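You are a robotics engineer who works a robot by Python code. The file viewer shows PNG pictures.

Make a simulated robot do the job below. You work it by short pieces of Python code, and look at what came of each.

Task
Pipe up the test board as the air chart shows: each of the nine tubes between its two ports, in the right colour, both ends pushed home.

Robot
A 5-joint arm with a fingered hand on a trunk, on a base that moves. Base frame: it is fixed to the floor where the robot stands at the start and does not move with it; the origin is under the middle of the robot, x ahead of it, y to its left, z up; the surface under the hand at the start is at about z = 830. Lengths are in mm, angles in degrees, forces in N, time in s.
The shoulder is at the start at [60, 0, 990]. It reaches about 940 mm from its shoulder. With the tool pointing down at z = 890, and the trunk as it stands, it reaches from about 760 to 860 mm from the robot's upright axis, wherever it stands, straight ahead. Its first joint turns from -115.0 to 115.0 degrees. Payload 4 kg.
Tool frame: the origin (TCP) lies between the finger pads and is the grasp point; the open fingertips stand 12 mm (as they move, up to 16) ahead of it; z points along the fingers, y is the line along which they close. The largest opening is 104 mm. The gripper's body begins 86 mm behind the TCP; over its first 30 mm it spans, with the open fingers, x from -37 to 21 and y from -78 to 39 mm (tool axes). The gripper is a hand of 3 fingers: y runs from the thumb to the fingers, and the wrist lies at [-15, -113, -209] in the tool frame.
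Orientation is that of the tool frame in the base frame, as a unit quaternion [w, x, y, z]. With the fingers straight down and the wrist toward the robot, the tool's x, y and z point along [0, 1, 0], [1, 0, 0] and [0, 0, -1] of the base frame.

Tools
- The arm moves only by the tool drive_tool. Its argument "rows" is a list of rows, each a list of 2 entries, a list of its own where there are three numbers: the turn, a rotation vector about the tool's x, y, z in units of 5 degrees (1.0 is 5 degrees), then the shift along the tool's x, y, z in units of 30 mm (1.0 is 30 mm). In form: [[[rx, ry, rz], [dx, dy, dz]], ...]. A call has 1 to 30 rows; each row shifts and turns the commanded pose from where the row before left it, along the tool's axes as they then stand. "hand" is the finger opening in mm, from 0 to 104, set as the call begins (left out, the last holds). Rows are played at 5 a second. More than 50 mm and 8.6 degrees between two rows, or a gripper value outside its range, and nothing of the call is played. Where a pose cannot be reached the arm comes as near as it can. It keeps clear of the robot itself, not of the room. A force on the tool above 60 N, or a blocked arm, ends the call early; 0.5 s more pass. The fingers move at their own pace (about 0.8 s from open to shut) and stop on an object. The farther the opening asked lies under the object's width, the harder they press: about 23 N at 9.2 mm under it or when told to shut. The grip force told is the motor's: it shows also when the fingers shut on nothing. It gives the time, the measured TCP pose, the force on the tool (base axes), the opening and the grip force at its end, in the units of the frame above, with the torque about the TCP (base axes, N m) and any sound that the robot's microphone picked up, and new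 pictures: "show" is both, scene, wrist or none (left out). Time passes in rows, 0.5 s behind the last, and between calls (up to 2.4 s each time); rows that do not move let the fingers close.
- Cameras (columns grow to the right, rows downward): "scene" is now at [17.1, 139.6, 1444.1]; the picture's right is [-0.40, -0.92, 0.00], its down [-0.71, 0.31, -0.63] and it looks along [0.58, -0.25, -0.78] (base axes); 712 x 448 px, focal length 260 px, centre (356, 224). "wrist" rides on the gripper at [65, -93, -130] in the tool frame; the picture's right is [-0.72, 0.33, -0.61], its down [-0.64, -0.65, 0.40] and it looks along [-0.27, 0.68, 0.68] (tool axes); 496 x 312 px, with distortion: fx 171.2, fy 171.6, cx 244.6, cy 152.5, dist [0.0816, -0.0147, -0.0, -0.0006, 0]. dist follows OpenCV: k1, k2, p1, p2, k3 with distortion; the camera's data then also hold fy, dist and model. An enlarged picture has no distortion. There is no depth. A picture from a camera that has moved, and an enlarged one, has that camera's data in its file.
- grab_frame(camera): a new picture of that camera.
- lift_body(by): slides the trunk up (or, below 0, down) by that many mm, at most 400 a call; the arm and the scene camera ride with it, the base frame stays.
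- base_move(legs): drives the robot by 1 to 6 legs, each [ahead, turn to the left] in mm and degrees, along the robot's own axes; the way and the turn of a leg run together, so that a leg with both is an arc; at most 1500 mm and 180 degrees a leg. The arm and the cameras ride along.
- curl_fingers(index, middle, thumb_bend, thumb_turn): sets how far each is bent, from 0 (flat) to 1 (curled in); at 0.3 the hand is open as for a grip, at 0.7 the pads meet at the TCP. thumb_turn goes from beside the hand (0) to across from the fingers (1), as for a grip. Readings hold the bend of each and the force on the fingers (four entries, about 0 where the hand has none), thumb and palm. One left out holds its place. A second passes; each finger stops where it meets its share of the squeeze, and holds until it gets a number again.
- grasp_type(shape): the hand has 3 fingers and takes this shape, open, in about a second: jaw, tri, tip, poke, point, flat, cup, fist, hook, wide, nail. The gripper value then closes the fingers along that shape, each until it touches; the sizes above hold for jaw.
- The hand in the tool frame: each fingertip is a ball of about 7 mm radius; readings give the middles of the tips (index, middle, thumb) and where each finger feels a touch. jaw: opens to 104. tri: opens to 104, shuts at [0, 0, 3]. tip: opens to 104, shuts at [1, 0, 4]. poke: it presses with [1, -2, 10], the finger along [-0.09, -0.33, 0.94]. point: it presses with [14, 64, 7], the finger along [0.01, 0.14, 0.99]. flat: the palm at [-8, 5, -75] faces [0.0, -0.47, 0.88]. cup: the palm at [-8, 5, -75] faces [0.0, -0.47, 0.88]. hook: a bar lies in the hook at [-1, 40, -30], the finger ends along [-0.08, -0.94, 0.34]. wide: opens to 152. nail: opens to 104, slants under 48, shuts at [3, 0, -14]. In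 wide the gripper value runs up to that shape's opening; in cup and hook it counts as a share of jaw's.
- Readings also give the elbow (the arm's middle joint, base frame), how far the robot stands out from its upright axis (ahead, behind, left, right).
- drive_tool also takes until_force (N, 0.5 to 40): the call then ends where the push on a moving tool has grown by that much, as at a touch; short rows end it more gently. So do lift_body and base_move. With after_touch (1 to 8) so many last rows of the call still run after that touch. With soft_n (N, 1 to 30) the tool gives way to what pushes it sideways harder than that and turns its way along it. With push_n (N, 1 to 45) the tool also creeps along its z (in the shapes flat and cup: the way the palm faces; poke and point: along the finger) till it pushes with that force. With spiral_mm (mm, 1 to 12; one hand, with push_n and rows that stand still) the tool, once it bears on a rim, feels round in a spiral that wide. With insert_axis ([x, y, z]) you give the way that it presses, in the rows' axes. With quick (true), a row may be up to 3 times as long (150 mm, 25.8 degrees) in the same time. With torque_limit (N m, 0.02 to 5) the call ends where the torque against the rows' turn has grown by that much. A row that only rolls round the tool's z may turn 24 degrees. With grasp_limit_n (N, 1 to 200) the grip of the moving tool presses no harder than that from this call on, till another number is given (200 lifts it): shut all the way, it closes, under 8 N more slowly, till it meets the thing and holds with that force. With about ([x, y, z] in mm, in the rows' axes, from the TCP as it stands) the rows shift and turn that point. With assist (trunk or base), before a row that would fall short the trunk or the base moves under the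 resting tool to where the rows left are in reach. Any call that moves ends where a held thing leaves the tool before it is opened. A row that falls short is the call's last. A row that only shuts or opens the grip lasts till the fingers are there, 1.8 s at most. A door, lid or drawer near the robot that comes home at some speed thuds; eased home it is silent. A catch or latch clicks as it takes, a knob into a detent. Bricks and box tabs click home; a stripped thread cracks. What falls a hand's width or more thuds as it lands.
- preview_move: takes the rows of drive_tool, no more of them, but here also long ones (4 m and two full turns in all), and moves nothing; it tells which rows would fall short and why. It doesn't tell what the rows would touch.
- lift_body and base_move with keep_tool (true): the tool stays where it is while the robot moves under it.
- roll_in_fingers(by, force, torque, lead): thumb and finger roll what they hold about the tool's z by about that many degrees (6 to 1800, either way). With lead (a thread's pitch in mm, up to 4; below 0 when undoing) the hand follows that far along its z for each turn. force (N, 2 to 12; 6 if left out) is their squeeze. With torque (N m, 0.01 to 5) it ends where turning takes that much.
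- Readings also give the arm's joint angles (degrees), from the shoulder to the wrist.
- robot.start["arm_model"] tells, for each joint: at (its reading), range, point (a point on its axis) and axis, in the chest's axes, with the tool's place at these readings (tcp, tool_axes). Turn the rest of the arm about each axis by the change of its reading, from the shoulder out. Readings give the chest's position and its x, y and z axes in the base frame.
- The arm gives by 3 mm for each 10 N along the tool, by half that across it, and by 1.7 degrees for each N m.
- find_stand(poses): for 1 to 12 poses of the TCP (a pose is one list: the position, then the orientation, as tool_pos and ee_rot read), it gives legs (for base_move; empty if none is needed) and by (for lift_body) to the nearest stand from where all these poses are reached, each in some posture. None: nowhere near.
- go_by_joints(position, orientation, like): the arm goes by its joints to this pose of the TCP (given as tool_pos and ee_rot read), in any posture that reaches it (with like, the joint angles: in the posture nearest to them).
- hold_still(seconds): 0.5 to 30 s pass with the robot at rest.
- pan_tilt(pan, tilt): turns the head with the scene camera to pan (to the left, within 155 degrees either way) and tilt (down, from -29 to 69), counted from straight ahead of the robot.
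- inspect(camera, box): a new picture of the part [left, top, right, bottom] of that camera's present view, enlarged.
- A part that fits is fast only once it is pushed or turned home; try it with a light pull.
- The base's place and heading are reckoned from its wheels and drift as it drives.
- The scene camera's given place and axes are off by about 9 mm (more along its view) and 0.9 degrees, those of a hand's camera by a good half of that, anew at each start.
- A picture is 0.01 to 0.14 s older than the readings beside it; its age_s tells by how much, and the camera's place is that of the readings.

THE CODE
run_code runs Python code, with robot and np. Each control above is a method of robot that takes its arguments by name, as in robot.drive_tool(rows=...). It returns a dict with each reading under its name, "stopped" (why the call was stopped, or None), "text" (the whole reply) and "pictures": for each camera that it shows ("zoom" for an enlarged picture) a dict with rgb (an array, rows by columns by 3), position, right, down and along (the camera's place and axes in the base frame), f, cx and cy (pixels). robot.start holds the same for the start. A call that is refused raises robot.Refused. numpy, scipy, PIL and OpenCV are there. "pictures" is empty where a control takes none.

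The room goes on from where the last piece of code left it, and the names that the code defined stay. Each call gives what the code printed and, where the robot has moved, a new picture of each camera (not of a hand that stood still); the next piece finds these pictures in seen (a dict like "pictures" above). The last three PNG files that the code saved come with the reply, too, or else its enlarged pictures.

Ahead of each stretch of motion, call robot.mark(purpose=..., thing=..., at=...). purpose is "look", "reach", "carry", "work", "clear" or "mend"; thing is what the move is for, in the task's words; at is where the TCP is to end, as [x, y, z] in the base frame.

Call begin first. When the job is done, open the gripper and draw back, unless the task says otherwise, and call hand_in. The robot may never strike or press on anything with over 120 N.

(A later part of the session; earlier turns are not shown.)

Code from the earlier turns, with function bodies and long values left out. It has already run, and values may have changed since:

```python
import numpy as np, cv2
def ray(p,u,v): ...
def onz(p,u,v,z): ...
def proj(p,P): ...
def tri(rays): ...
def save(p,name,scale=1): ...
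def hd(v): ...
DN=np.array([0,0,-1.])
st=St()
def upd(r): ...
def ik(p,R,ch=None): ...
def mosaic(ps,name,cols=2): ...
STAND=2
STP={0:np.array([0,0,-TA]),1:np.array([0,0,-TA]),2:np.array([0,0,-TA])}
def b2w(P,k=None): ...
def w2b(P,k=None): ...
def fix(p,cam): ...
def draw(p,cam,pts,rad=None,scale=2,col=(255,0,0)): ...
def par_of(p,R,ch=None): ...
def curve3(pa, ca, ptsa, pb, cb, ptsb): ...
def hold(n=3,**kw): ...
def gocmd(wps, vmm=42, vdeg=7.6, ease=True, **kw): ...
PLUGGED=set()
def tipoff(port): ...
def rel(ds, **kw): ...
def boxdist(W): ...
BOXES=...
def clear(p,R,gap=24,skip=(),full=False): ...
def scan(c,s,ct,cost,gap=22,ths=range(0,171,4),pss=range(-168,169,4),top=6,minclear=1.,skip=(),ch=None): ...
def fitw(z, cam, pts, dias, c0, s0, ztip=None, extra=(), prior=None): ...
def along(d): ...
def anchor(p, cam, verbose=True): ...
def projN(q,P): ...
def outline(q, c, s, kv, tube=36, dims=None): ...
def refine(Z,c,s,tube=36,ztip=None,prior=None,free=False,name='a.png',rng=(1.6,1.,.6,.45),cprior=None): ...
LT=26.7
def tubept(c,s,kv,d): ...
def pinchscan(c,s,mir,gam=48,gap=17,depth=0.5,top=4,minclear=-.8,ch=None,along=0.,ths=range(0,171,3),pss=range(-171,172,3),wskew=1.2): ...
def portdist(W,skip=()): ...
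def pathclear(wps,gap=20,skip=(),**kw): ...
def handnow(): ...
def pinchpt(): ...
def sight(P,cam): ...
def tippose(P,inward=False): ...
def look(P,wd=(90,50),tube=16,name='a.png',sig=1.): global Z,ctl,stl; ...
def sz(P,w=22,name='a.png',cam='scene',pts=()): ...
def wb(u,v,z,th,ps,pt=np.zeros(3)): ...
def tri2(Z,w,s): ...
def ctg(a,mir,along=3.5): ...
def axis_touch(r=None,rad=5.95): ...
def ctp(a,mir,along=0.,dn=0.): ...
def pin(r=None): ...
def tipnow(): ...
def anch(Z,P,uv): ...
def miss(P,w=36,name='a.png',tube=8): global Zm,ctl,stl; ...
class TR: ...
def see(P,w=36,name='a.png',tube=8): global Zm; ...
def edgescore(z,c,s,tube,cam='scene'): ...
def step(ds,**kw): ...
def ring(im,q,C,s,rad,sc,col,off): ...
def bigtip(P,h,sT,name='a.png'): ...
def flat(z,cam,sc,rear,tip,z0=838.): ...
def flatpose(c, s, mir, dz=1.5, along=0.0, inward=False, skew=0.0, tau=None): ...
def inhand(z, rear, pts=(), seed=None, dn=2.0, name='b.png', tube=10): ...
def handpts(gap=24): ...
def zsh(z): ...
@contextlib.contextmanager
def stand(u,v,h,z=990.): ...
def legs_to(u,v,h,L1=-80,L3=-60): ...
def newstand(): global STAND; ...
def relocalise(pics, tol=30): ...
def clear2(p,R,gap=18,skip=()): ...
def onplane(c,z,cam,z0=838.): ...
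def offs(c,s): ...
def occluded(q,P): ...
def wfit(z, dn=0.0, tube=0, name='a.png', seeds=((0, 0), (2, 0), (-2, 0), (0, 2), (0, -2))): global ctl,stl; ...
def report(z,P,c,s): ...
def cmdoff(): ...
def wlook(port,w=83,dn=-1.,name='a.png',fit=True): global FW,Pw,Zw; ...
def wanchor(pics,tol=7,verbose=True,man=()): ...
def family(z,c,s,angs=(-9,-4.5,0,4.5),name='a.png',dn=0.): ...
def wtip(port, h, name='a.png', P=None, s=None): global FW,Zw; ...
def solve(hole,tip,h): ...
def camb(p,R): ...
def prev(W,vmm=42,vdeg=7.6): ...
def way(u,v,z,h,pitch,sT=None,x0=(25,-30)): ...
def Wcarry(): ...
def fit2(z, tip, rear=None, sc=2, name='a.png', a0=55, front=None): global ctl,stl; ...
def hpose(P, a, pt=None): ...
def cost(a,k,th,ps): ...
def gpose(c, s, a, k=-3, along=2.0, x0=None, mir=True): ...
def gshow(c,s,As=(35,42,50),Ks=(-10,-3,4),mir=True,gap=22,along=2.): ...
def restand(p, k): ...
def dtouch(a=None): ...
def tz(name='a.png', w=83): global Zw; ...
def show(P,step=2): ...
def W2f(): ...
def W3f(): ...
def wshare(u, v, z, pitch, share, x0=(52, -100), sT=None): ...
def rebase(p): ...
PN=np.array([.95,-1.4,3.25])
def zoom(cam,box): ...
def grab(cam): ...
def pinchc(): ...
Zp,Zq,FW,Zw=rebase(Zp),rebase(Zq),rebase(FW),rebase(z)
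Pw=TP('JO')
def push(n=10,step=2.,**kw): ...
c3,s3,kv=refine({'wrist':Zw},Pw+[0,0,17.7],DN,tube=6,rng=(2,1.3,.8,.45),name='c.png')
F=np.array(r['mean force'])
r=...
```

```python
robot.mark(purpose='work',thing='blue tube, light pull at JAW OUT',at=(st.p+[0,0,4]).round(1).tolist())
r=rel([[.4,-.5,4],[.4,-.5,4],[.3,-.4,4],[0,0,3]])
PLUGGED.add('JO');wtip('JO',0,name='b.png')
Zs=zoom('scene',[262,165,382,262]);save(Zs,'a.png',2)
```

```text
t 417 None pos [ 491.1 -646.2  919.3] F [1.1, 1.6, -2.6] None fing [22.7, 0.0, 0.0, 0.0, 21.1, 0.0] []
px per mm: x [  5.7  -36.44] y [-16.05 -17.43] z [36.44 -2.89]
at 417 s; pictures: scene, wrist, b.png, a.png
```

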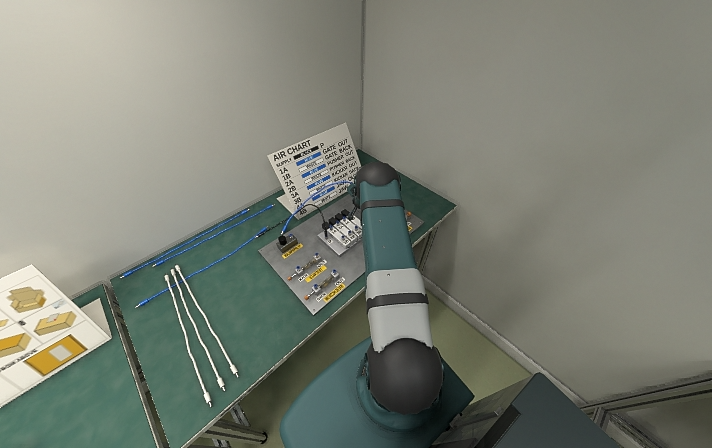

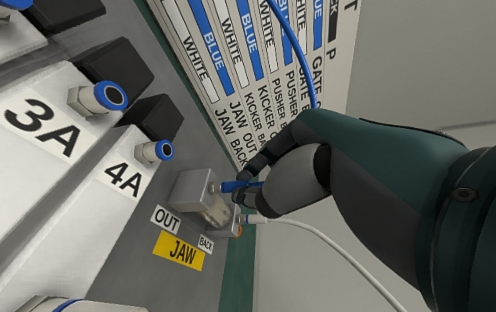

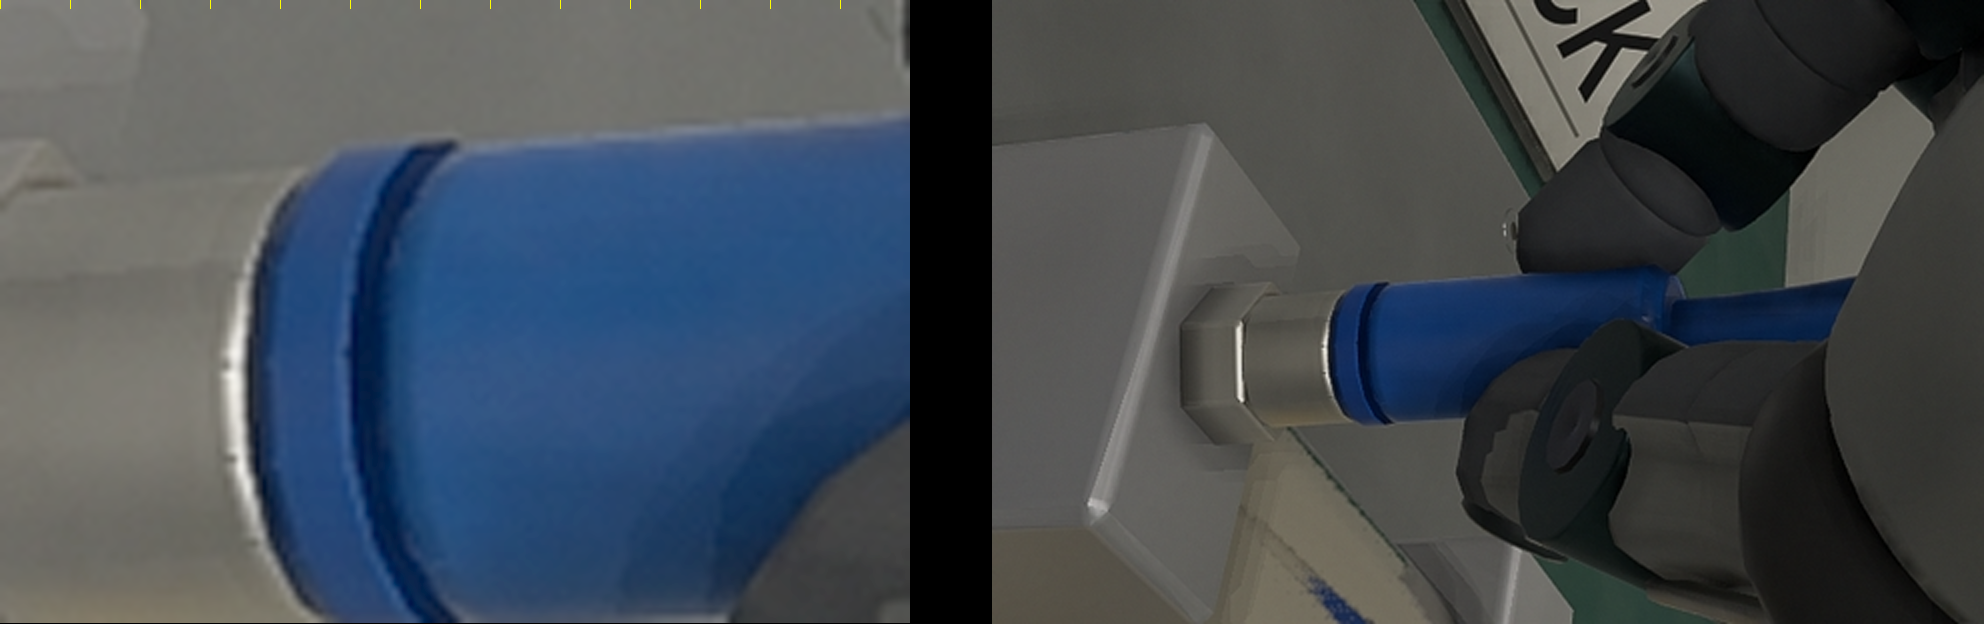

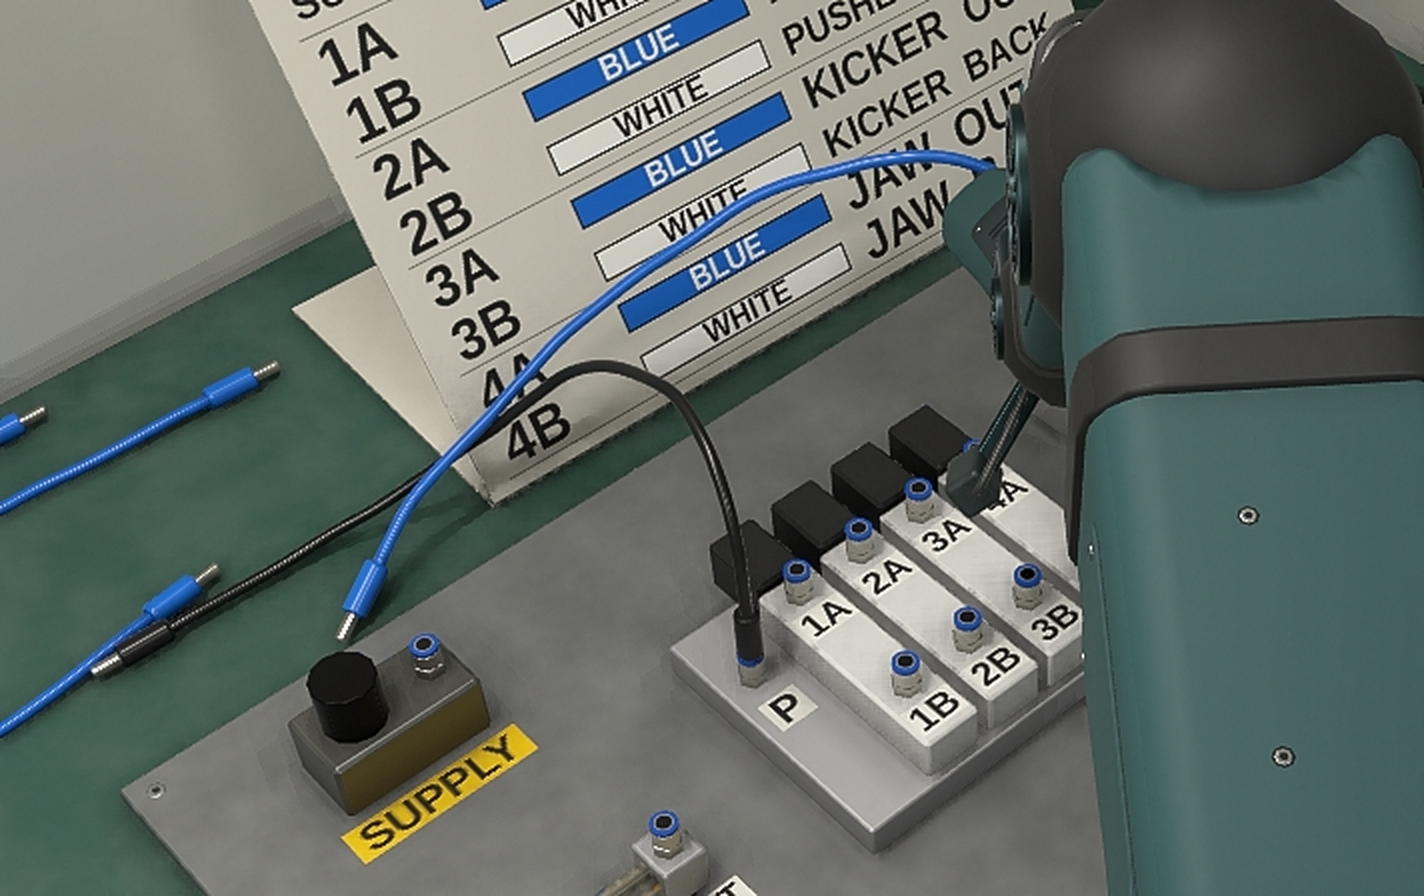

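```python
def release(W_more=(),gap=22,back=40,vmm=30):
    th,ps=par_of(st.p,st.R);r=rel([[0,0,-2],[0,0,0]],hand=gap,grasp_limit_n=11)
    return gocmd([np.r_[st.p-st.R[:,2]*back*.55,th,ps],np.r_[st.p-st.R[:,2]*back,th,ps]]+list(W_more),vmm=vmm)
th,ps=par_of(st.p,st.R);print(th,ps,b2w(st.p))
Wm=[wb(505,-560,1010,th+6,ps+6),wb(480,-450,1050,45,-25),wb(500,-350,1040,50,-8)]
st.cmd=None;P=pathclear([np.r_[st.p-st.R[:,2]*40,th,ps]]+Wm,22);print([camb(p,R).round().tolist() for p,R in P[::2]])
robot.mark(purpose='clear',thing='blue tube, plug in JAW OUT',at=Wm[-1][:3].round(1).tolist())
r=release(Wm,vmm=34)
Zs=zoom('scene',[250,190,370,265]);save(Zs,'a.png',2)
```

```text
33.046951253991665 -38.3076997061691 [ 551.96 -623.44  919.3 ]
n 10 all ok True qmin [ 15.  33.   0.  77.   0. -21. -38.] qmax [ 30.  66.   0. 114.   0.  -7.  -8.]
[10.4, 43.0, 70.9, 79.1, 98.0, 122.1, 135.1, 134.2, 130.7, 129.8]
[[456.0, -466.0, 997.0], [428.0, -431.0, 1071.0], [405.0, -375.0, 1128.0], [394.0, -309.0, 1155.0], [415.0, -253.0, 1165.0]]
t 418 None pos [ 492.6 -645.4  919.5] F [-0.6, -0.2, -0.4] None fing [0.0, 0.1, 0.1, 0.0, 0.0, 0.0] []
t 421 stop None pos [ 460.8 -370.1 1041.1] err [-2.79 -0.87  1.1 ] rot err 0.1 F [-1.3, 0.0, -1.0] gap 20.7 grip 0.0
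at 421 s; pictures: scene, wrist, a.png
```

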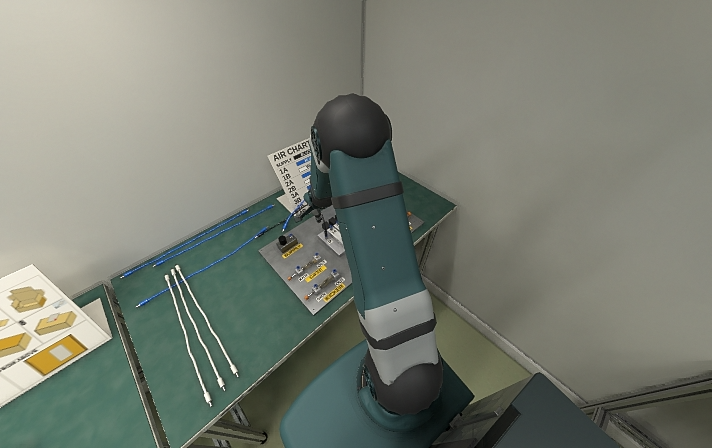

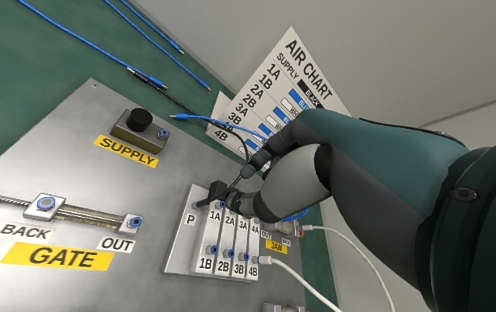

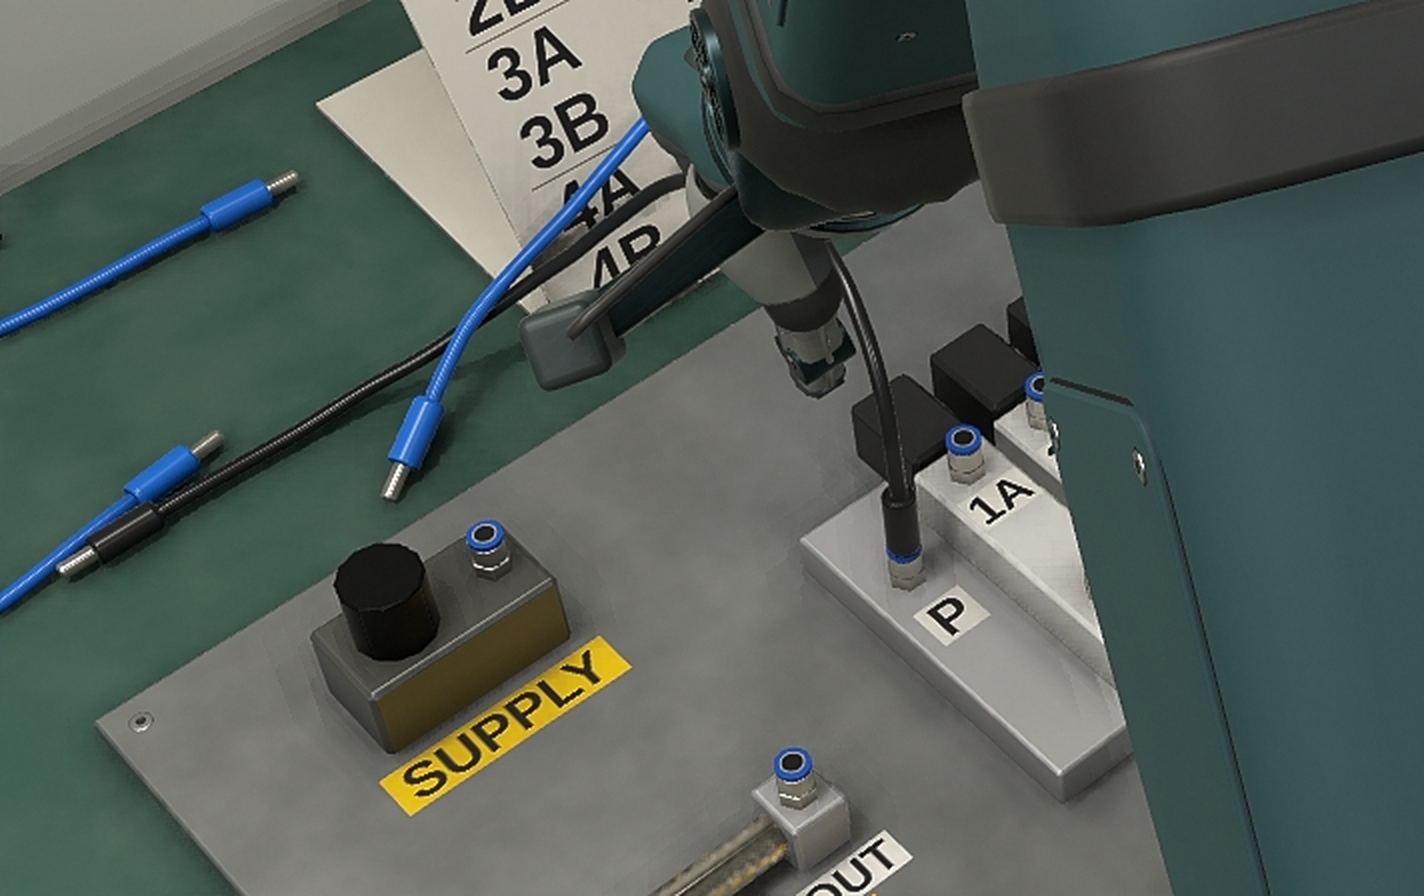

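```python
Zw=zoom('wrist',[140,90,223,142]);Zs=zoom('scene',[268,212,308,237])
mosaic([cv2.resize(Zw['rgb'],None,fx=2,fy=2,interpolation=cv2.INTER_CUBIC),cv2.resize(Zs['rgb'],None,fx=1.39,fy=1.39,interpolation=cv2.INTER_CUBIC)],'a.png')
```

```text
at 421 s; pictures: a.png
```

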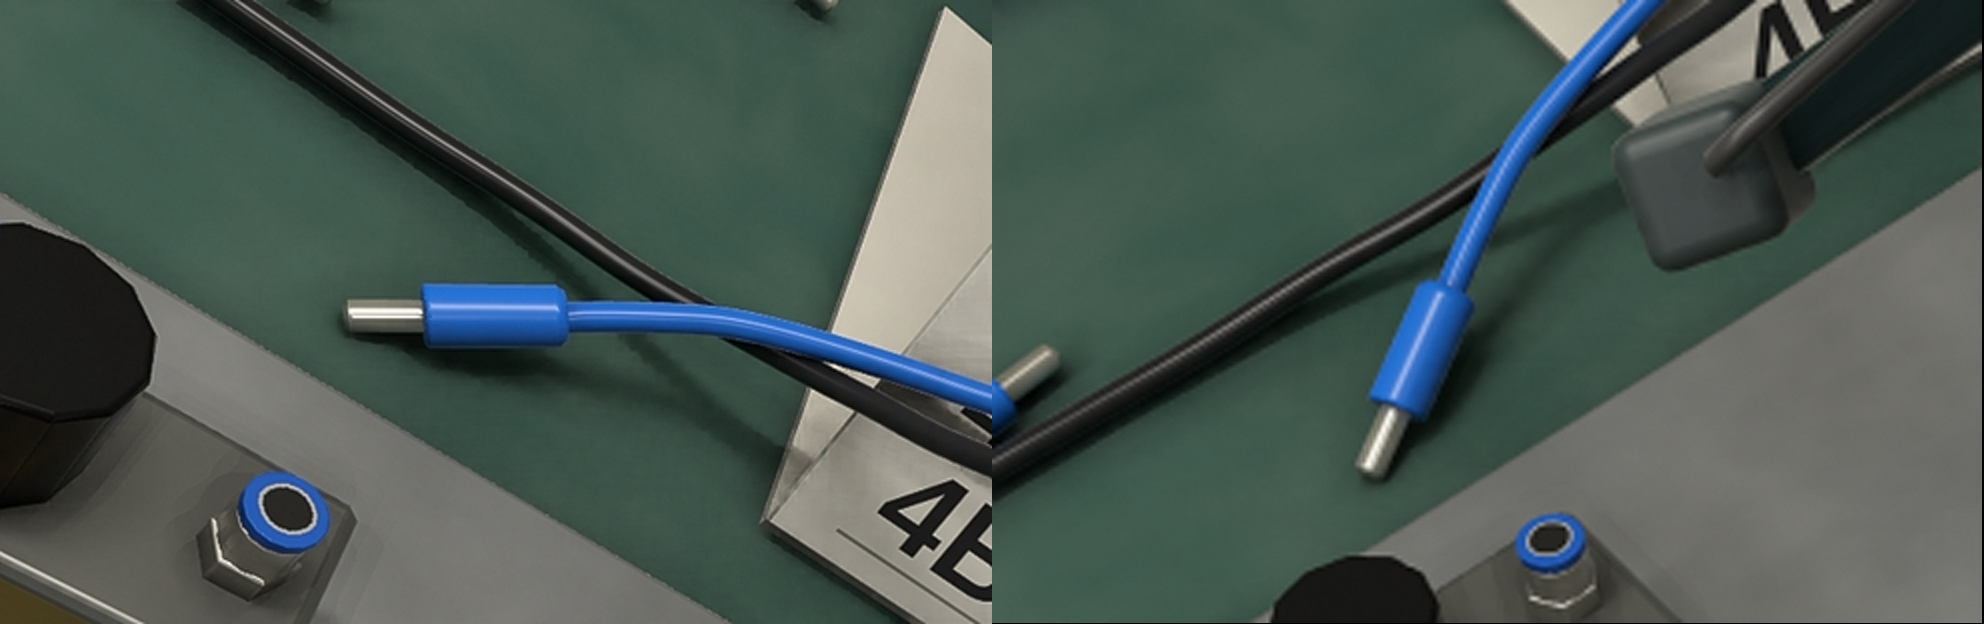

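```python
Zwa,Zsa=anchor(Zw,'wrist'),anchor(Zs,'scene')
q=fix(Zwa,'wrist');T=onz(q,345/2,317/2,835)
for zr in (840,846,852,858,864):
    A=onz(q,567/2,317/2,zr);s=T-A;u=proj(fix(Zsa,'scene'),A)*1.39+[992,0];print(zr,'len %.1f hd %.0f pitch %.0f'%(np.linalg.norm(s),hd(s)+STP[STAND][2],np.degrees(np.arcsin(s[2]/np.linalg.norm(s)))),u)
print(b2w(T),proj(fix(Zsa,'scene'),T)*1.39+[992,0])
A=onz(q,567/2,317/2,846);s=(T-A)/np.linalg.norm(T-A)
c,s,kv=refine({'wrist':Zwa,'scene':Zsa},T-LT*s,s,tube=10,ztip=832,rng=(1.3,.8,.45));print(b2w(c),hd(s)+STP[STAND][2])
```

```text
wrist ['SUP'] shift [-0.55 -0.9  -0.19]
scene ['SUP'] shift [-0.42  0.19 -0.41]
840 len 44.5 hd 127 pitch -6 [1441.22  291.48]
846 len 41.3 hd 121 pitch -15 [1444.82  290.29]
852 len 39.7 hd 115 pitch -25 [1448.47  289.09]
858 len 39.8 hd 107 pitch -35 [1452.17  287.87]
864 len 41.6 hd 97 pitch -44 [1455.92  286.64]
[ 696.51 -291.96  835.  ] [1367.08  474.47]
cost 26 n [65, 65] c [ 669.81 -350.7   849.84] hd 107 pitch -28 sd [0.29 0.13 0.34] [0.8 1. ] 
[ 703.77 -313.27  849.84] 112.58430232290037
at 421 s; pictures: a.png
```

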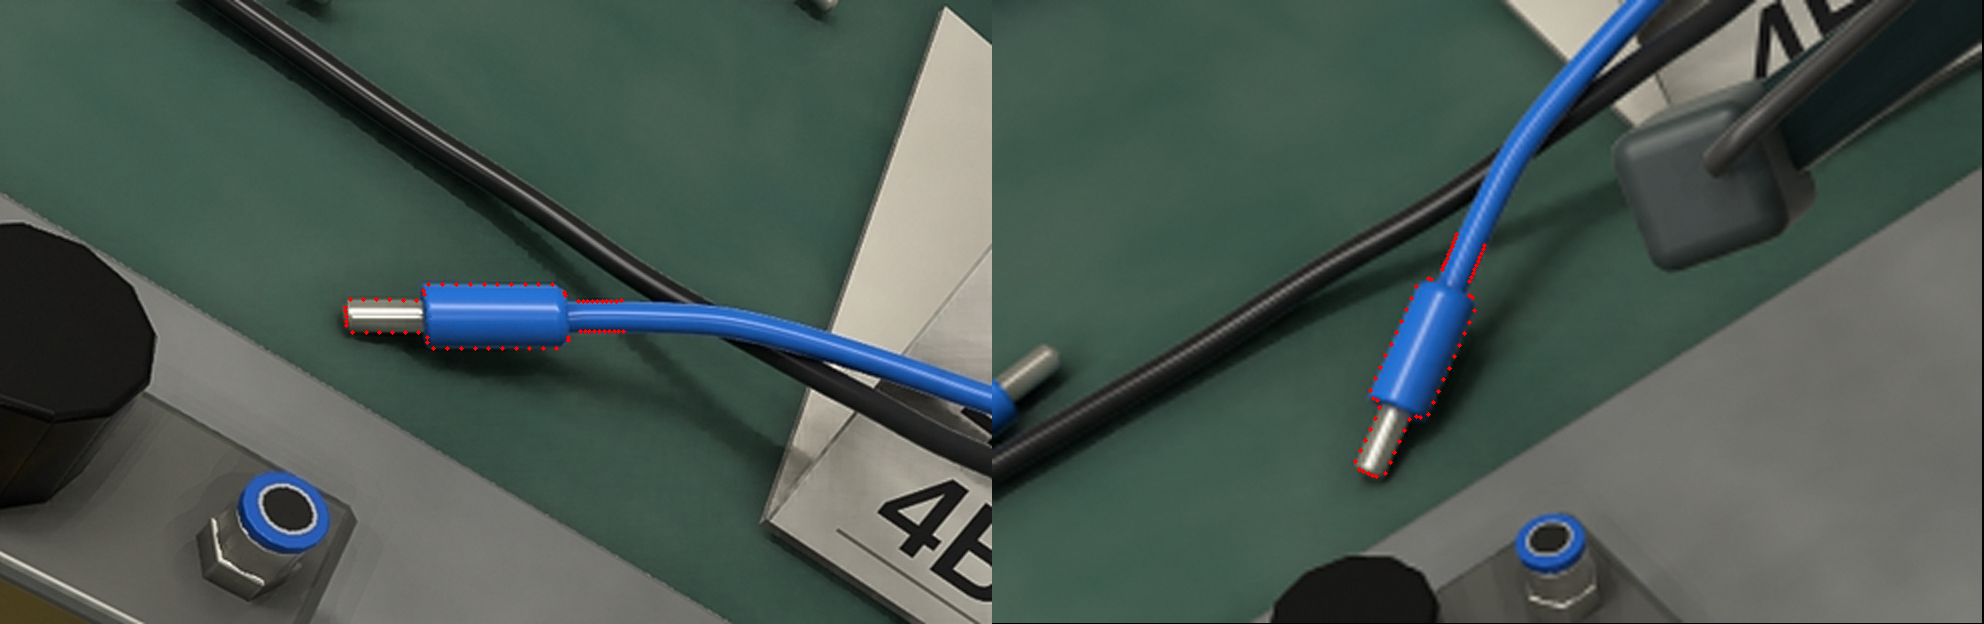

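```python
BLK=np.array([[742.7,-225.6,844.5],[743.8,-243.6,848],[745.7,-272,854.5],[747.7,-311,867],[736.5,-343,887],[722,-370,909],[701,-390,932],[679,-402,953],[640,-410,978],[600,-410,988],[555,-403,975],[530,-398,945],[521,-396,903]])
def dens(P,step=5):
    P=np.array(P,float);t=np.r_[0,np.cumsum(np.linalg.norm(np.diff(P,axis=0),axis=1))];ts=np.arange(0,t[-1],step);return np.c_[[np.interp(ts,t,P[:,i]) for i in range(3)]].T
def tclear(p,R,T,gap=22):
    d,H,W=clear(p,R,gap,full=True);D=np.linalg.norm(W[:,None]-T[None],axis=2).min(1)-H[:,3]-3;k=np.argmin(D);return round(float(D[k])),H[k,:3].round().tolist()
TB=dens(BLK)
for (u,v) in ((45,-146),(45,-330),(45,-480),(45,-620)):
  with stand(u,v,0,1140):
    print('stand',u,v)
    for a,k in ((45,-10),(45,-3),(55,-10),(55,-3),(65,-10),(65,-3)):
        for p,R,x in gpose(c,s,a,k,2.):
            qq,_,ok=ik(p,R)
            if 10<x[0]<130 and ok: print('  a',a,'k',k,x.round(),'ypitch %.0f'%np.degrees(np.arcsin(R[2,1])),clear2(p,R,22),tclear(p,R,TB))
```

```text
stand 45 -146
  a 45 k -10 [88. -2.] ypitch -35 (0.0, 6.8, [2.0, 34.0, -15.0]) (-3, [-9.0, 13.0, -36.0])
  a 45 k -3 [96. -3.] ypitch -43 (-2.7, 1.1, [2.0, 34.0, -15.0]) (-6, [-9.0, 1.0, -44.0])
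  a 55 k -10 [ 78. -12.] ypitch -25 (2.5, 13.3, [2.0, 34.0, -15.0]) (-8, [-10.0, 21.0, -34.0])
  a 55 k -3 [ 85. -15.] ypitch -32 (0.6, 8.4, [2.0, 34.0, -15.0]) (-7, [-10.0, 21.0, -34.0])
  a 65 k -10 [ 67. -21.] ypitch -16 (5.2, 19.4, [2.0, 34.0, -15.0]) (-10, [2.0, 38.0, -23.0])
  a 65 k -3 [ 74. -25.] ypitch -22 (3.3, 15.0, [2.0, 34.0, -15.0]) (-9, [-10.0, 30.0, -32.0])
stand 45 -330
  a 45 k -10 [87. 14.] ypitch -34 (0.3, 7.6, [2.0, 34.0, -15.0]) (-3, [-9.0, 13.0, -36.0])
  a 45 k -3 [101.  16.] ypitch -48 (-4.5, -1.8, [2.0, 34.0, -15.0]) (-8, [-9.0, 1.0, -44.0])
  a 55 k -10 [72.  1.] ypitch -19 (4.1, 17.5, [2.0, 34.0, -15.0]) (-9, [-10.0, 30.0, -32.0])
  a 55 k -3 [83. -1.] ypitch -30 (1.3, 10.3, [2.0, 34.0, -15.0]) (-9, [-10.0, 21.0, -34.0])
  a 65 k -10 [58. -9.] ypitch -5 (6.7, 20.7, [0.0, -24.0, -13.0]) (-3, [2.0, 38.0, -23.0])
  a 65 k -3 [ 67. -13.] ypitch -14 (5.7, 20.6, [2.0, 34.0, -15.0]) (-9, [2.0, 38.0, -23.0])
stand 45 -480
  a 45 k -10 [83. 25.] ypitch -31 (1.0, 8.2, [-15.0, -113.0, -209.0]) (-3, [-9.0, 13.0, -36.0])
  a 55 k -10 [61.  9.] ypitch -8 (6.9, 22.0, [0.0, -24.0, -13.0]) (-7, [2.0, 38.0, -23.0])
  a 55 k -3 [76.  9.] ypitch -23 (3.0, 14.3, [-15.0, -113.0, -209.0]) (-8, [-10.0, 21.0, -34.0])
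  a 65 k -10 [43. -3.] ypitch 10 (5.7, 13.7, [0.0, -24.0, -13.0]) (6, [2.0, 29.0, -7.0])
  a 65 k -3 [54. -6.] ypitch -1 (7.2, 18.8, [0.0, -24.0, -13.0]) (1, [2.0, 34.0, -15.0])
stand 45 -620
  a 45 k -10 [69. 29.] ypitch -18 (4.5, 3.4, [-15.0, -90.0, -178.0]) (-6, [-10.0, 21.0, -34.0])
  a 55 k -10 [42. 10.] ypitch 10 (5.6, 13.6, [0.0, -24.0, -13.0]) (-20, [-15.0, -90.0, -178.0])
  a 55 k -3 [59. 12.] ypitch -7 (7.1, 18.7, [-15.0, -66.0, -146.0]) (-4, [2.0, 38.0, -23.0])
  a 65 k -10 [23. -2.] ypitch 30 (-0.5, 4.3, [0.0, -24.0, -13.0]) (-40, [-15.0, -90.0, -178.0])
  a 65 k -3 [34. -4.] ypitch 19 (2.7, 9.8, [0.0, -24.0, -13.0]) (-30, [-15.0, -90.0, -178.0])
at 421 s; pictures: none, as the robot has not moved
```

```python
Zb=zoom('wrist',[110,60,290,173]);im=draw(Zb,'wrist',[w2b(x) for x in BLK],None,2);Zc=zoom('scene',[255,180,335,240]);im2=draw(Zc,'scene',[w2b(x) for x in BLK],None,1.39);mosaic([im,im2],'a.png')
for (u,v) in ((45,-146),(45,-230)):
  with stand(u,v,0,1140):
    print('stand',u,v)
    for a in (44,48,52):
      for k in (-16,-13,-10):
        for p,R,x in gpose(c,s,a,k,3.,x0=(80,0)):
            qq,_,ok=ik(p,R);print('  a',a,'k',k,ok,x.round(),'ypitch %.0f'%np.degrees(np.arcsin(R[2,1])),clear2(p,R,20),tclear(p,R,TB,20))
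```

```text
stand 45 -146
  a 44 k -16 True [82.  1.] ypitch -29 (2.5, 11.8, [2.0, 33.0, -15.0]) (-3, [-10.0, 21.0, -34.0])
  a 44 k -13 True [85. -0.] ypitch -32 (1.7, 9.5, [2.0, 33.0, -15.0]) (-2, [-9.0, 13.0, -36.0])
  a 44 k -10 True [89. -1.] ypitch -36 (0.9, 7.0, [2.0, 33.0, -15.0]) (-3, [-9.0, 13.0, -36.0])
  a 48 k -16 True [78. -3.] ypitch -25 (3.3, 14.2, [2.0, 33.0, -15.0]) (-6, [-10.0, 21.0, -34.0])
  a 48 k -13 True [81. -4.] ypitch -28 (2.5, 11.9, [2.0, 33.0, -15.0]) (-5, [-10.0, 21.0, -34.0])
  a 48 k -10 True [85. -5.] ypitch -32 (1.7, 9.6, [2.0, 33.0, -15.0]) (-4, [-9.0, 13.0, -36.0])
  a 52 k -16 True [74. -7.] ypitch -22 (4.3, 16.5, [2.0, 33.0, -15.0]) (-7, [-10.0, 21.0, -34.0])
  a 52 k -13 True [78. -8.] ypitch -25 (3.4, 14.3, [2.0, 33.0, -15.0]) (-8, [-10.0, 21.0, -34.0])
  a 52 k -10 True [ 81. -10.] ypitch -28 (2.6, 12.2, [2.0, 33.0, -15.0]) (-7, [-10.0, 21.0, -34.0])
stand 45 -230
  a 44 k -16 True [80.  7.] ypitch -27 (2.8, 12.7, [2.0, 33.0, -15.0]) (-3, [-10.0, 21.0, -34.0])
  a 44 k -13 True [84.  7.] ypitch -31 (1.8, 10.0, [2.0, 33.0, -15.0]) (-2, [-9.0, 13.0, -36.0])
  a 44 k -10 True [89.  6.] ypitch -36 (0.9, 7.2, [2.0, 33.0, -15.0]) (-3, [-9.0, 13.0, -36.0])
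  a 48 k -16 True [76.  3.] ypitch -23 (3.8, 15.5, [2.0, 33.0, -15.0]) (-6, [-10.0, 21.0, -34.0])
  a 48 k -13 True [80.  2.] ypitch -27 (2.9, 12.9, [2.0, 33.0, -15.0]) (-5, [-10.0, 21.0, -34.0])
  a 48 k -10 True [84.  1.] ypitch -31 (1.9, 10.2, [2.0, 33.0, -15.0]) (-4, [-9.0, 13.0, -36.0])
  a 52 k -16 True [72. -1.] ypitch -19 (5.0, 18.2, [2.0, 33.0, -15.0]) (-7, [-10.0, 21.0, -34.0])
  a 52 k -13 True [76. -2.] ypitch -23 (4.0, 15.8, [2.0, 33.0, -15.0]) (-8, [-10.0, 21.0, -34.0])
  a 52 k -10 True [79. -3.] ypitch -26 (3.0, 13.3, [2.0, 33.0, -15.0]) (-8, [-10.0, 21.0, -34.0])
at 421 s; pictures: a.png
```

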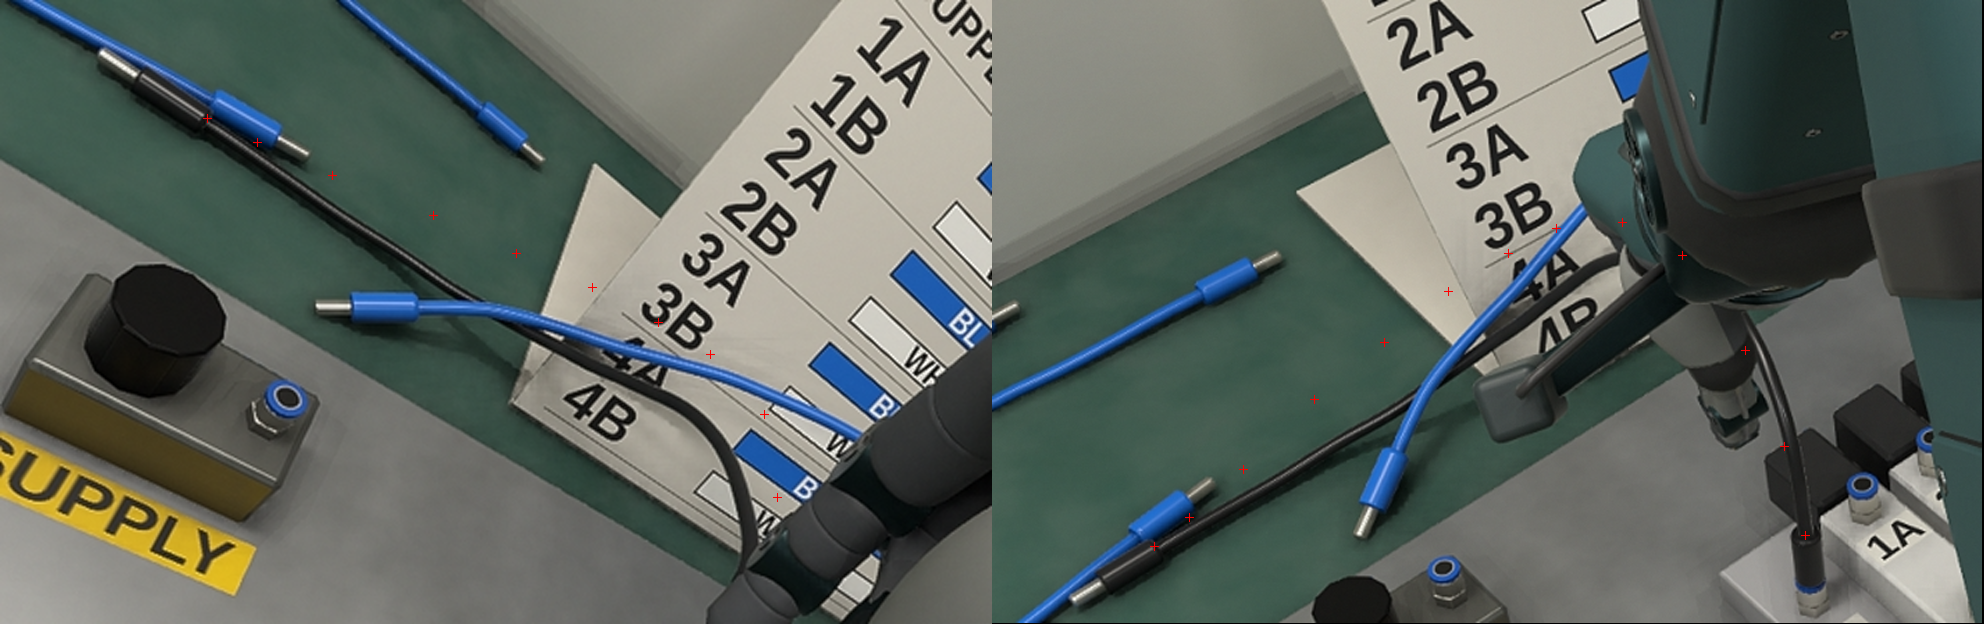

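```python
pa=[(x/2,y/2) for x,y in [(420,308),(480,308),(540,320),(600,342),(670,363),(730,380),(800,410),(860,440)]]
pb=[((x-992)/1.39,y/1.39) for x,y in [(1390,465),(1397,450),(1420,400),(1460,350),(1510,295),(1550,245),(1583,208),(1620,172),(1660,140)]]
Zba,Zca=anchor(Zb,'wrist'),anchor(Zc,'scene')
C=curve3(Zba,'wrist',pa,Zca,'scene',pb)
for x in C: print(b2w(x[:3]).round(),round(x[3],1))
pa=[(x/2,y/2) for x,y in [(207,120),(300,190),(400,255),(470,298),(580,358),(680,405),(725,460),(745,520)]]
pb=[((x-992)/1.39,y/1.39) for x,y in [(1150,548),(1250,490),(1340,440),(1420,392),(1500,335),(1560,287),(1615,260),(1680,262),(1750,315),(1790,390)]]
for x in curve3(Zba,'wrist',pa,Zca,'scene',pb): print('blk',b2w(x[:3]).round(),round(x[3],1))
q=fix(seen['scene'],'scene');print(b2w(np.array(q['position'])))
Zd=zoom('wrist',[230,170,350,246]);save(Zd,'b.png',2)
# the chart's left edge
qq=fix(Zba,'wrist');print('chart corner',b2w(onz(qq,513/2,402/2,833)))
rr_=[ray(fix(grab('wrist'),'wrist'),292,26),ray(q,267,153)];T_=tri(rr_);print('chart top left',b2w(T_[0]),T_[1])
```

```text
wrist ['SUP'] shift [-0.61 -1.04 -0.2 ]
scene ['SUP', '1A'] shift [-0.81  0.26 -0.35]
[ 712. -326.  852.] 0.1
[ 714. -343.  870.] 0.1
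[ 702. -359.  895.] 0.2
[ 722. -393.  886.] 0.2
[ 740. -432.  884.] 0.1
[ 727. -450.  908.] 0.0
[ 720. -479.  925.] 0.1
[ 641. -438.  998.] 4.9
blk [ 318. -255. 1264.] 0.1
blk [ 797. -269.  786.] 0.0
blk [ 753. -314.  830.] 0.1
blk [ 733. -343.  852.] 0.1
blk [ 713. -388.  880.] 0.3
blk [ 666. -407.  934.] 0.1
blk [ 641. -420.  948.] 0.2
blk [ 608. -421.  962.] 0.1
[ -49.63  -17.46 1696.34]
chart corner [ 712.14 -384.49  833.  ]
chart top left [ 881.32 -396.74 1094.07] [1.9585908936806047, 1.9585908936805674]
at 421 s; pictures: b.png
```

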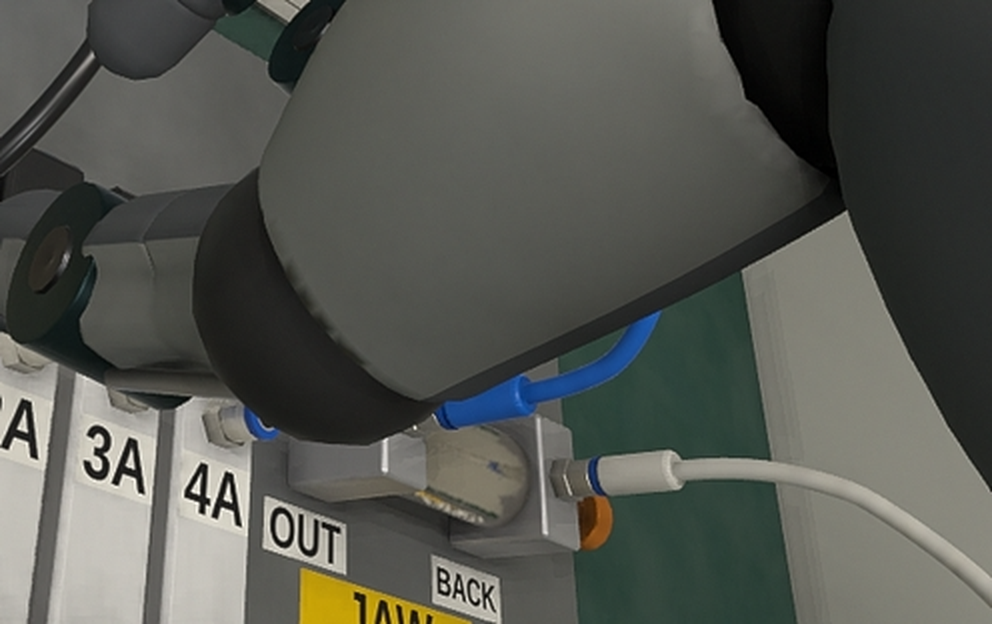

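```python
robot.mark(purpose='reach',thing='blue tube 4A - JAW OUT, free end',at=w2b(np.array([680,-510,960.])).round(1).tolist())
kOld=STAND
r=upd(robot.base_move(legs=[[112,0]]));print(r['stopped'],r['clock'],st.base);newstand()
Z1=zoom('scene',[255,215,375,320]);relocalise([(Z1,'scene')])
st.cmd=None;r=gocmd([wb(625,-450,1060,50,-5)],vmm=35)
FW=grab('wrist');Ze=zoom('wrist',[60,60,340,236]);save(Ze,'a.png',3)
```

```text
None 422.8 [   7.  -124.6  -13.2]
[('KB', np.float64(0.0)), ('GB', np.float64(0.0)), ('GO', np.float64(0.0)), ('SUP', np.float64(0.0))] [  5.7  -23.2    5.04] base at [  23.62 -146.7     0.  ] hd -8.2
t 424 stop None pos [ 577.4 -479.6 1061.4] err [-1.99 -0.02  1.4 ] rot err 0.3 F [0.4, -0.4, -0.5] gap 20.7 grip 0.1
at 424 s; pictures: scene, wrist, a.png
```

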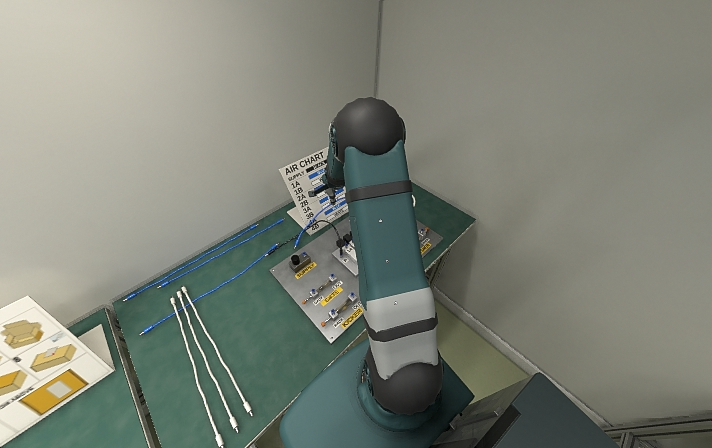

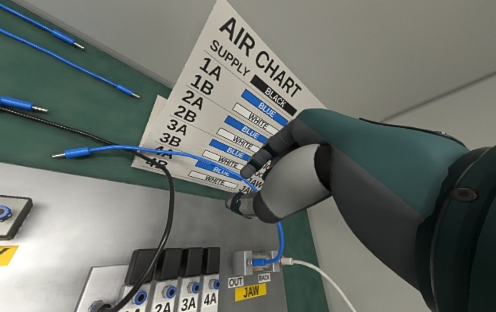

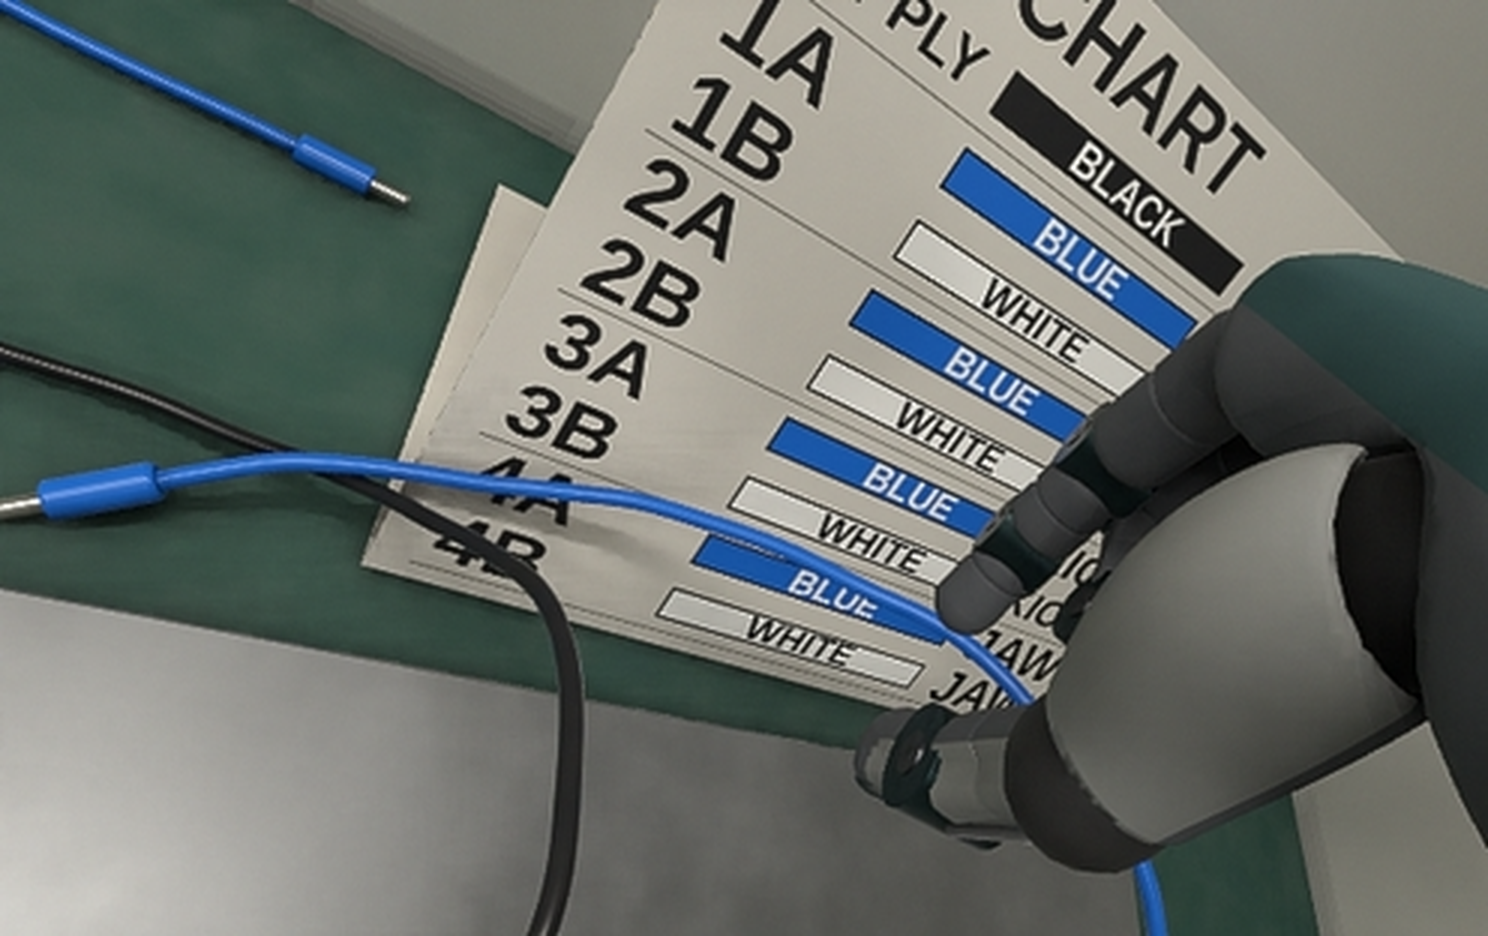

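```python
Zo=restand(Zba,kOld)
pa=[(x/2,y/2) for x,y in [(420,308),(480,308),(540,320),(600,342),(670,363),(730,380),(800,410),(860,440)]]
pb=[(x/3,y/3) for x,y in [(120,488),(162,480),(230,465),(310,460),(420,472),(520,488),(630,502),(720,525),(820,562),(940,625),(1030,703)]]
for x in curve3(Zo,'wrist',pa,Ze,'wrist',pb): print(b2w(x[:3]).round(),round(x[3],1))
pa=[(x/2,y/2) for x,y in [(400,255),(470,298),(580,358),(680,405),(725,460),(745,520)]]
pb=[(x/3,y/3) for x,y in [(0,352),(150,398),(300,460),(420,515),(520,570),(560,630),(572,720),(565,850),(545,935)]]
for x in curve3(Zo,'wrist',pa,Ze,'wrist',pb): print('blk',b2w(x[:3]).round(),round(x[3],1))
q=fix(Ze,'wrist')
for uv in [(940,625),(1030,703),(1145,865)]:
    o,d=ray(q,uv[0]/3,uv[1]/3);print([b2w(onz(q,uv[0]/3,uv[1]/3,z)).round().tolist() for z in (950,970,990)])
```

```text
[ 715. -326.  848.] 0.0
[ 722. -346.  861.] 0.1
[ 724. -368.  874.] 0.1
[ 725. -394.  883.] 0.1
[ 723. -422.  899.] 0.2
[ 718. -443.  916.] 0.2
[ 711. -472.  932.] 0.1
[ 701. -495.  947.] 0.3
blk [ 744. -312.  839.] 0.1
blk [ 733. -343.  852.] 0.1
blk [ 710. -387.  883.] 0.3
blk [ 677. -413.  924.] 0.2
blk [ 642. -421.  947.] 0.1
blk [ 608. -421.  962.] 0.1
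[[690.0, -546.0, 950.0], [679.0, -528.0, 970.0], [668.0, -510.0, 990.0]]
[[670.0, -590.0, 950.0], [661.0, -568.0, 970.0], [652.0, -547.0, 990.0]]
[[617.0, -647.0, 950.0], [613.0, -621.0, 970.0], [608.0, -595.0, 990.0]]
at 424 s; pictures: none, as the robot has not moved
```

```python
Tb=np.array([704,-488,943.])
W=[wb(Tb[0]-12,Tb[1]+4,Tb[2]+45,52,0),wb(Tb[0]+2,Tb[1],Tb[2]-13,53,0)]
BOXES[-1]=([775,-850,832],[900,-385,1100])
P=pathclear(W,34)
for p,R in P:
    d,H,Wp=clear(p,R,34,full=True);print(round(float((((712+.648*(Wp[:,2]-833))-Wp[:,0])*.839-H[:,3]).min())),end=' ')
r=gocmd(W,vmm=30,hand=32);tz(w=83)
Zd=zoom('wrist',[160,130,330,237]);save(Zd,'a.png',2)
```

```text
n 6 all ok True qmin [21. 40.  0. 73.  0.  2. -4.] qmax [22. 64.  0. 99.  0.  6. -0.]
[84.6, 60.1, 39.9, 26.4, 20.4, 18.8]
149 116 84 55 36 28 t 426 stop None pos [ 653.8 -524.6  930.2] err [-2.94 -0.05  0.2 ] rot err 0.1 F [-0.6, -0.2, 1.1] gap 30.0 grip 0.1
at 426 s; pictures: scene, wrist, a.png
```

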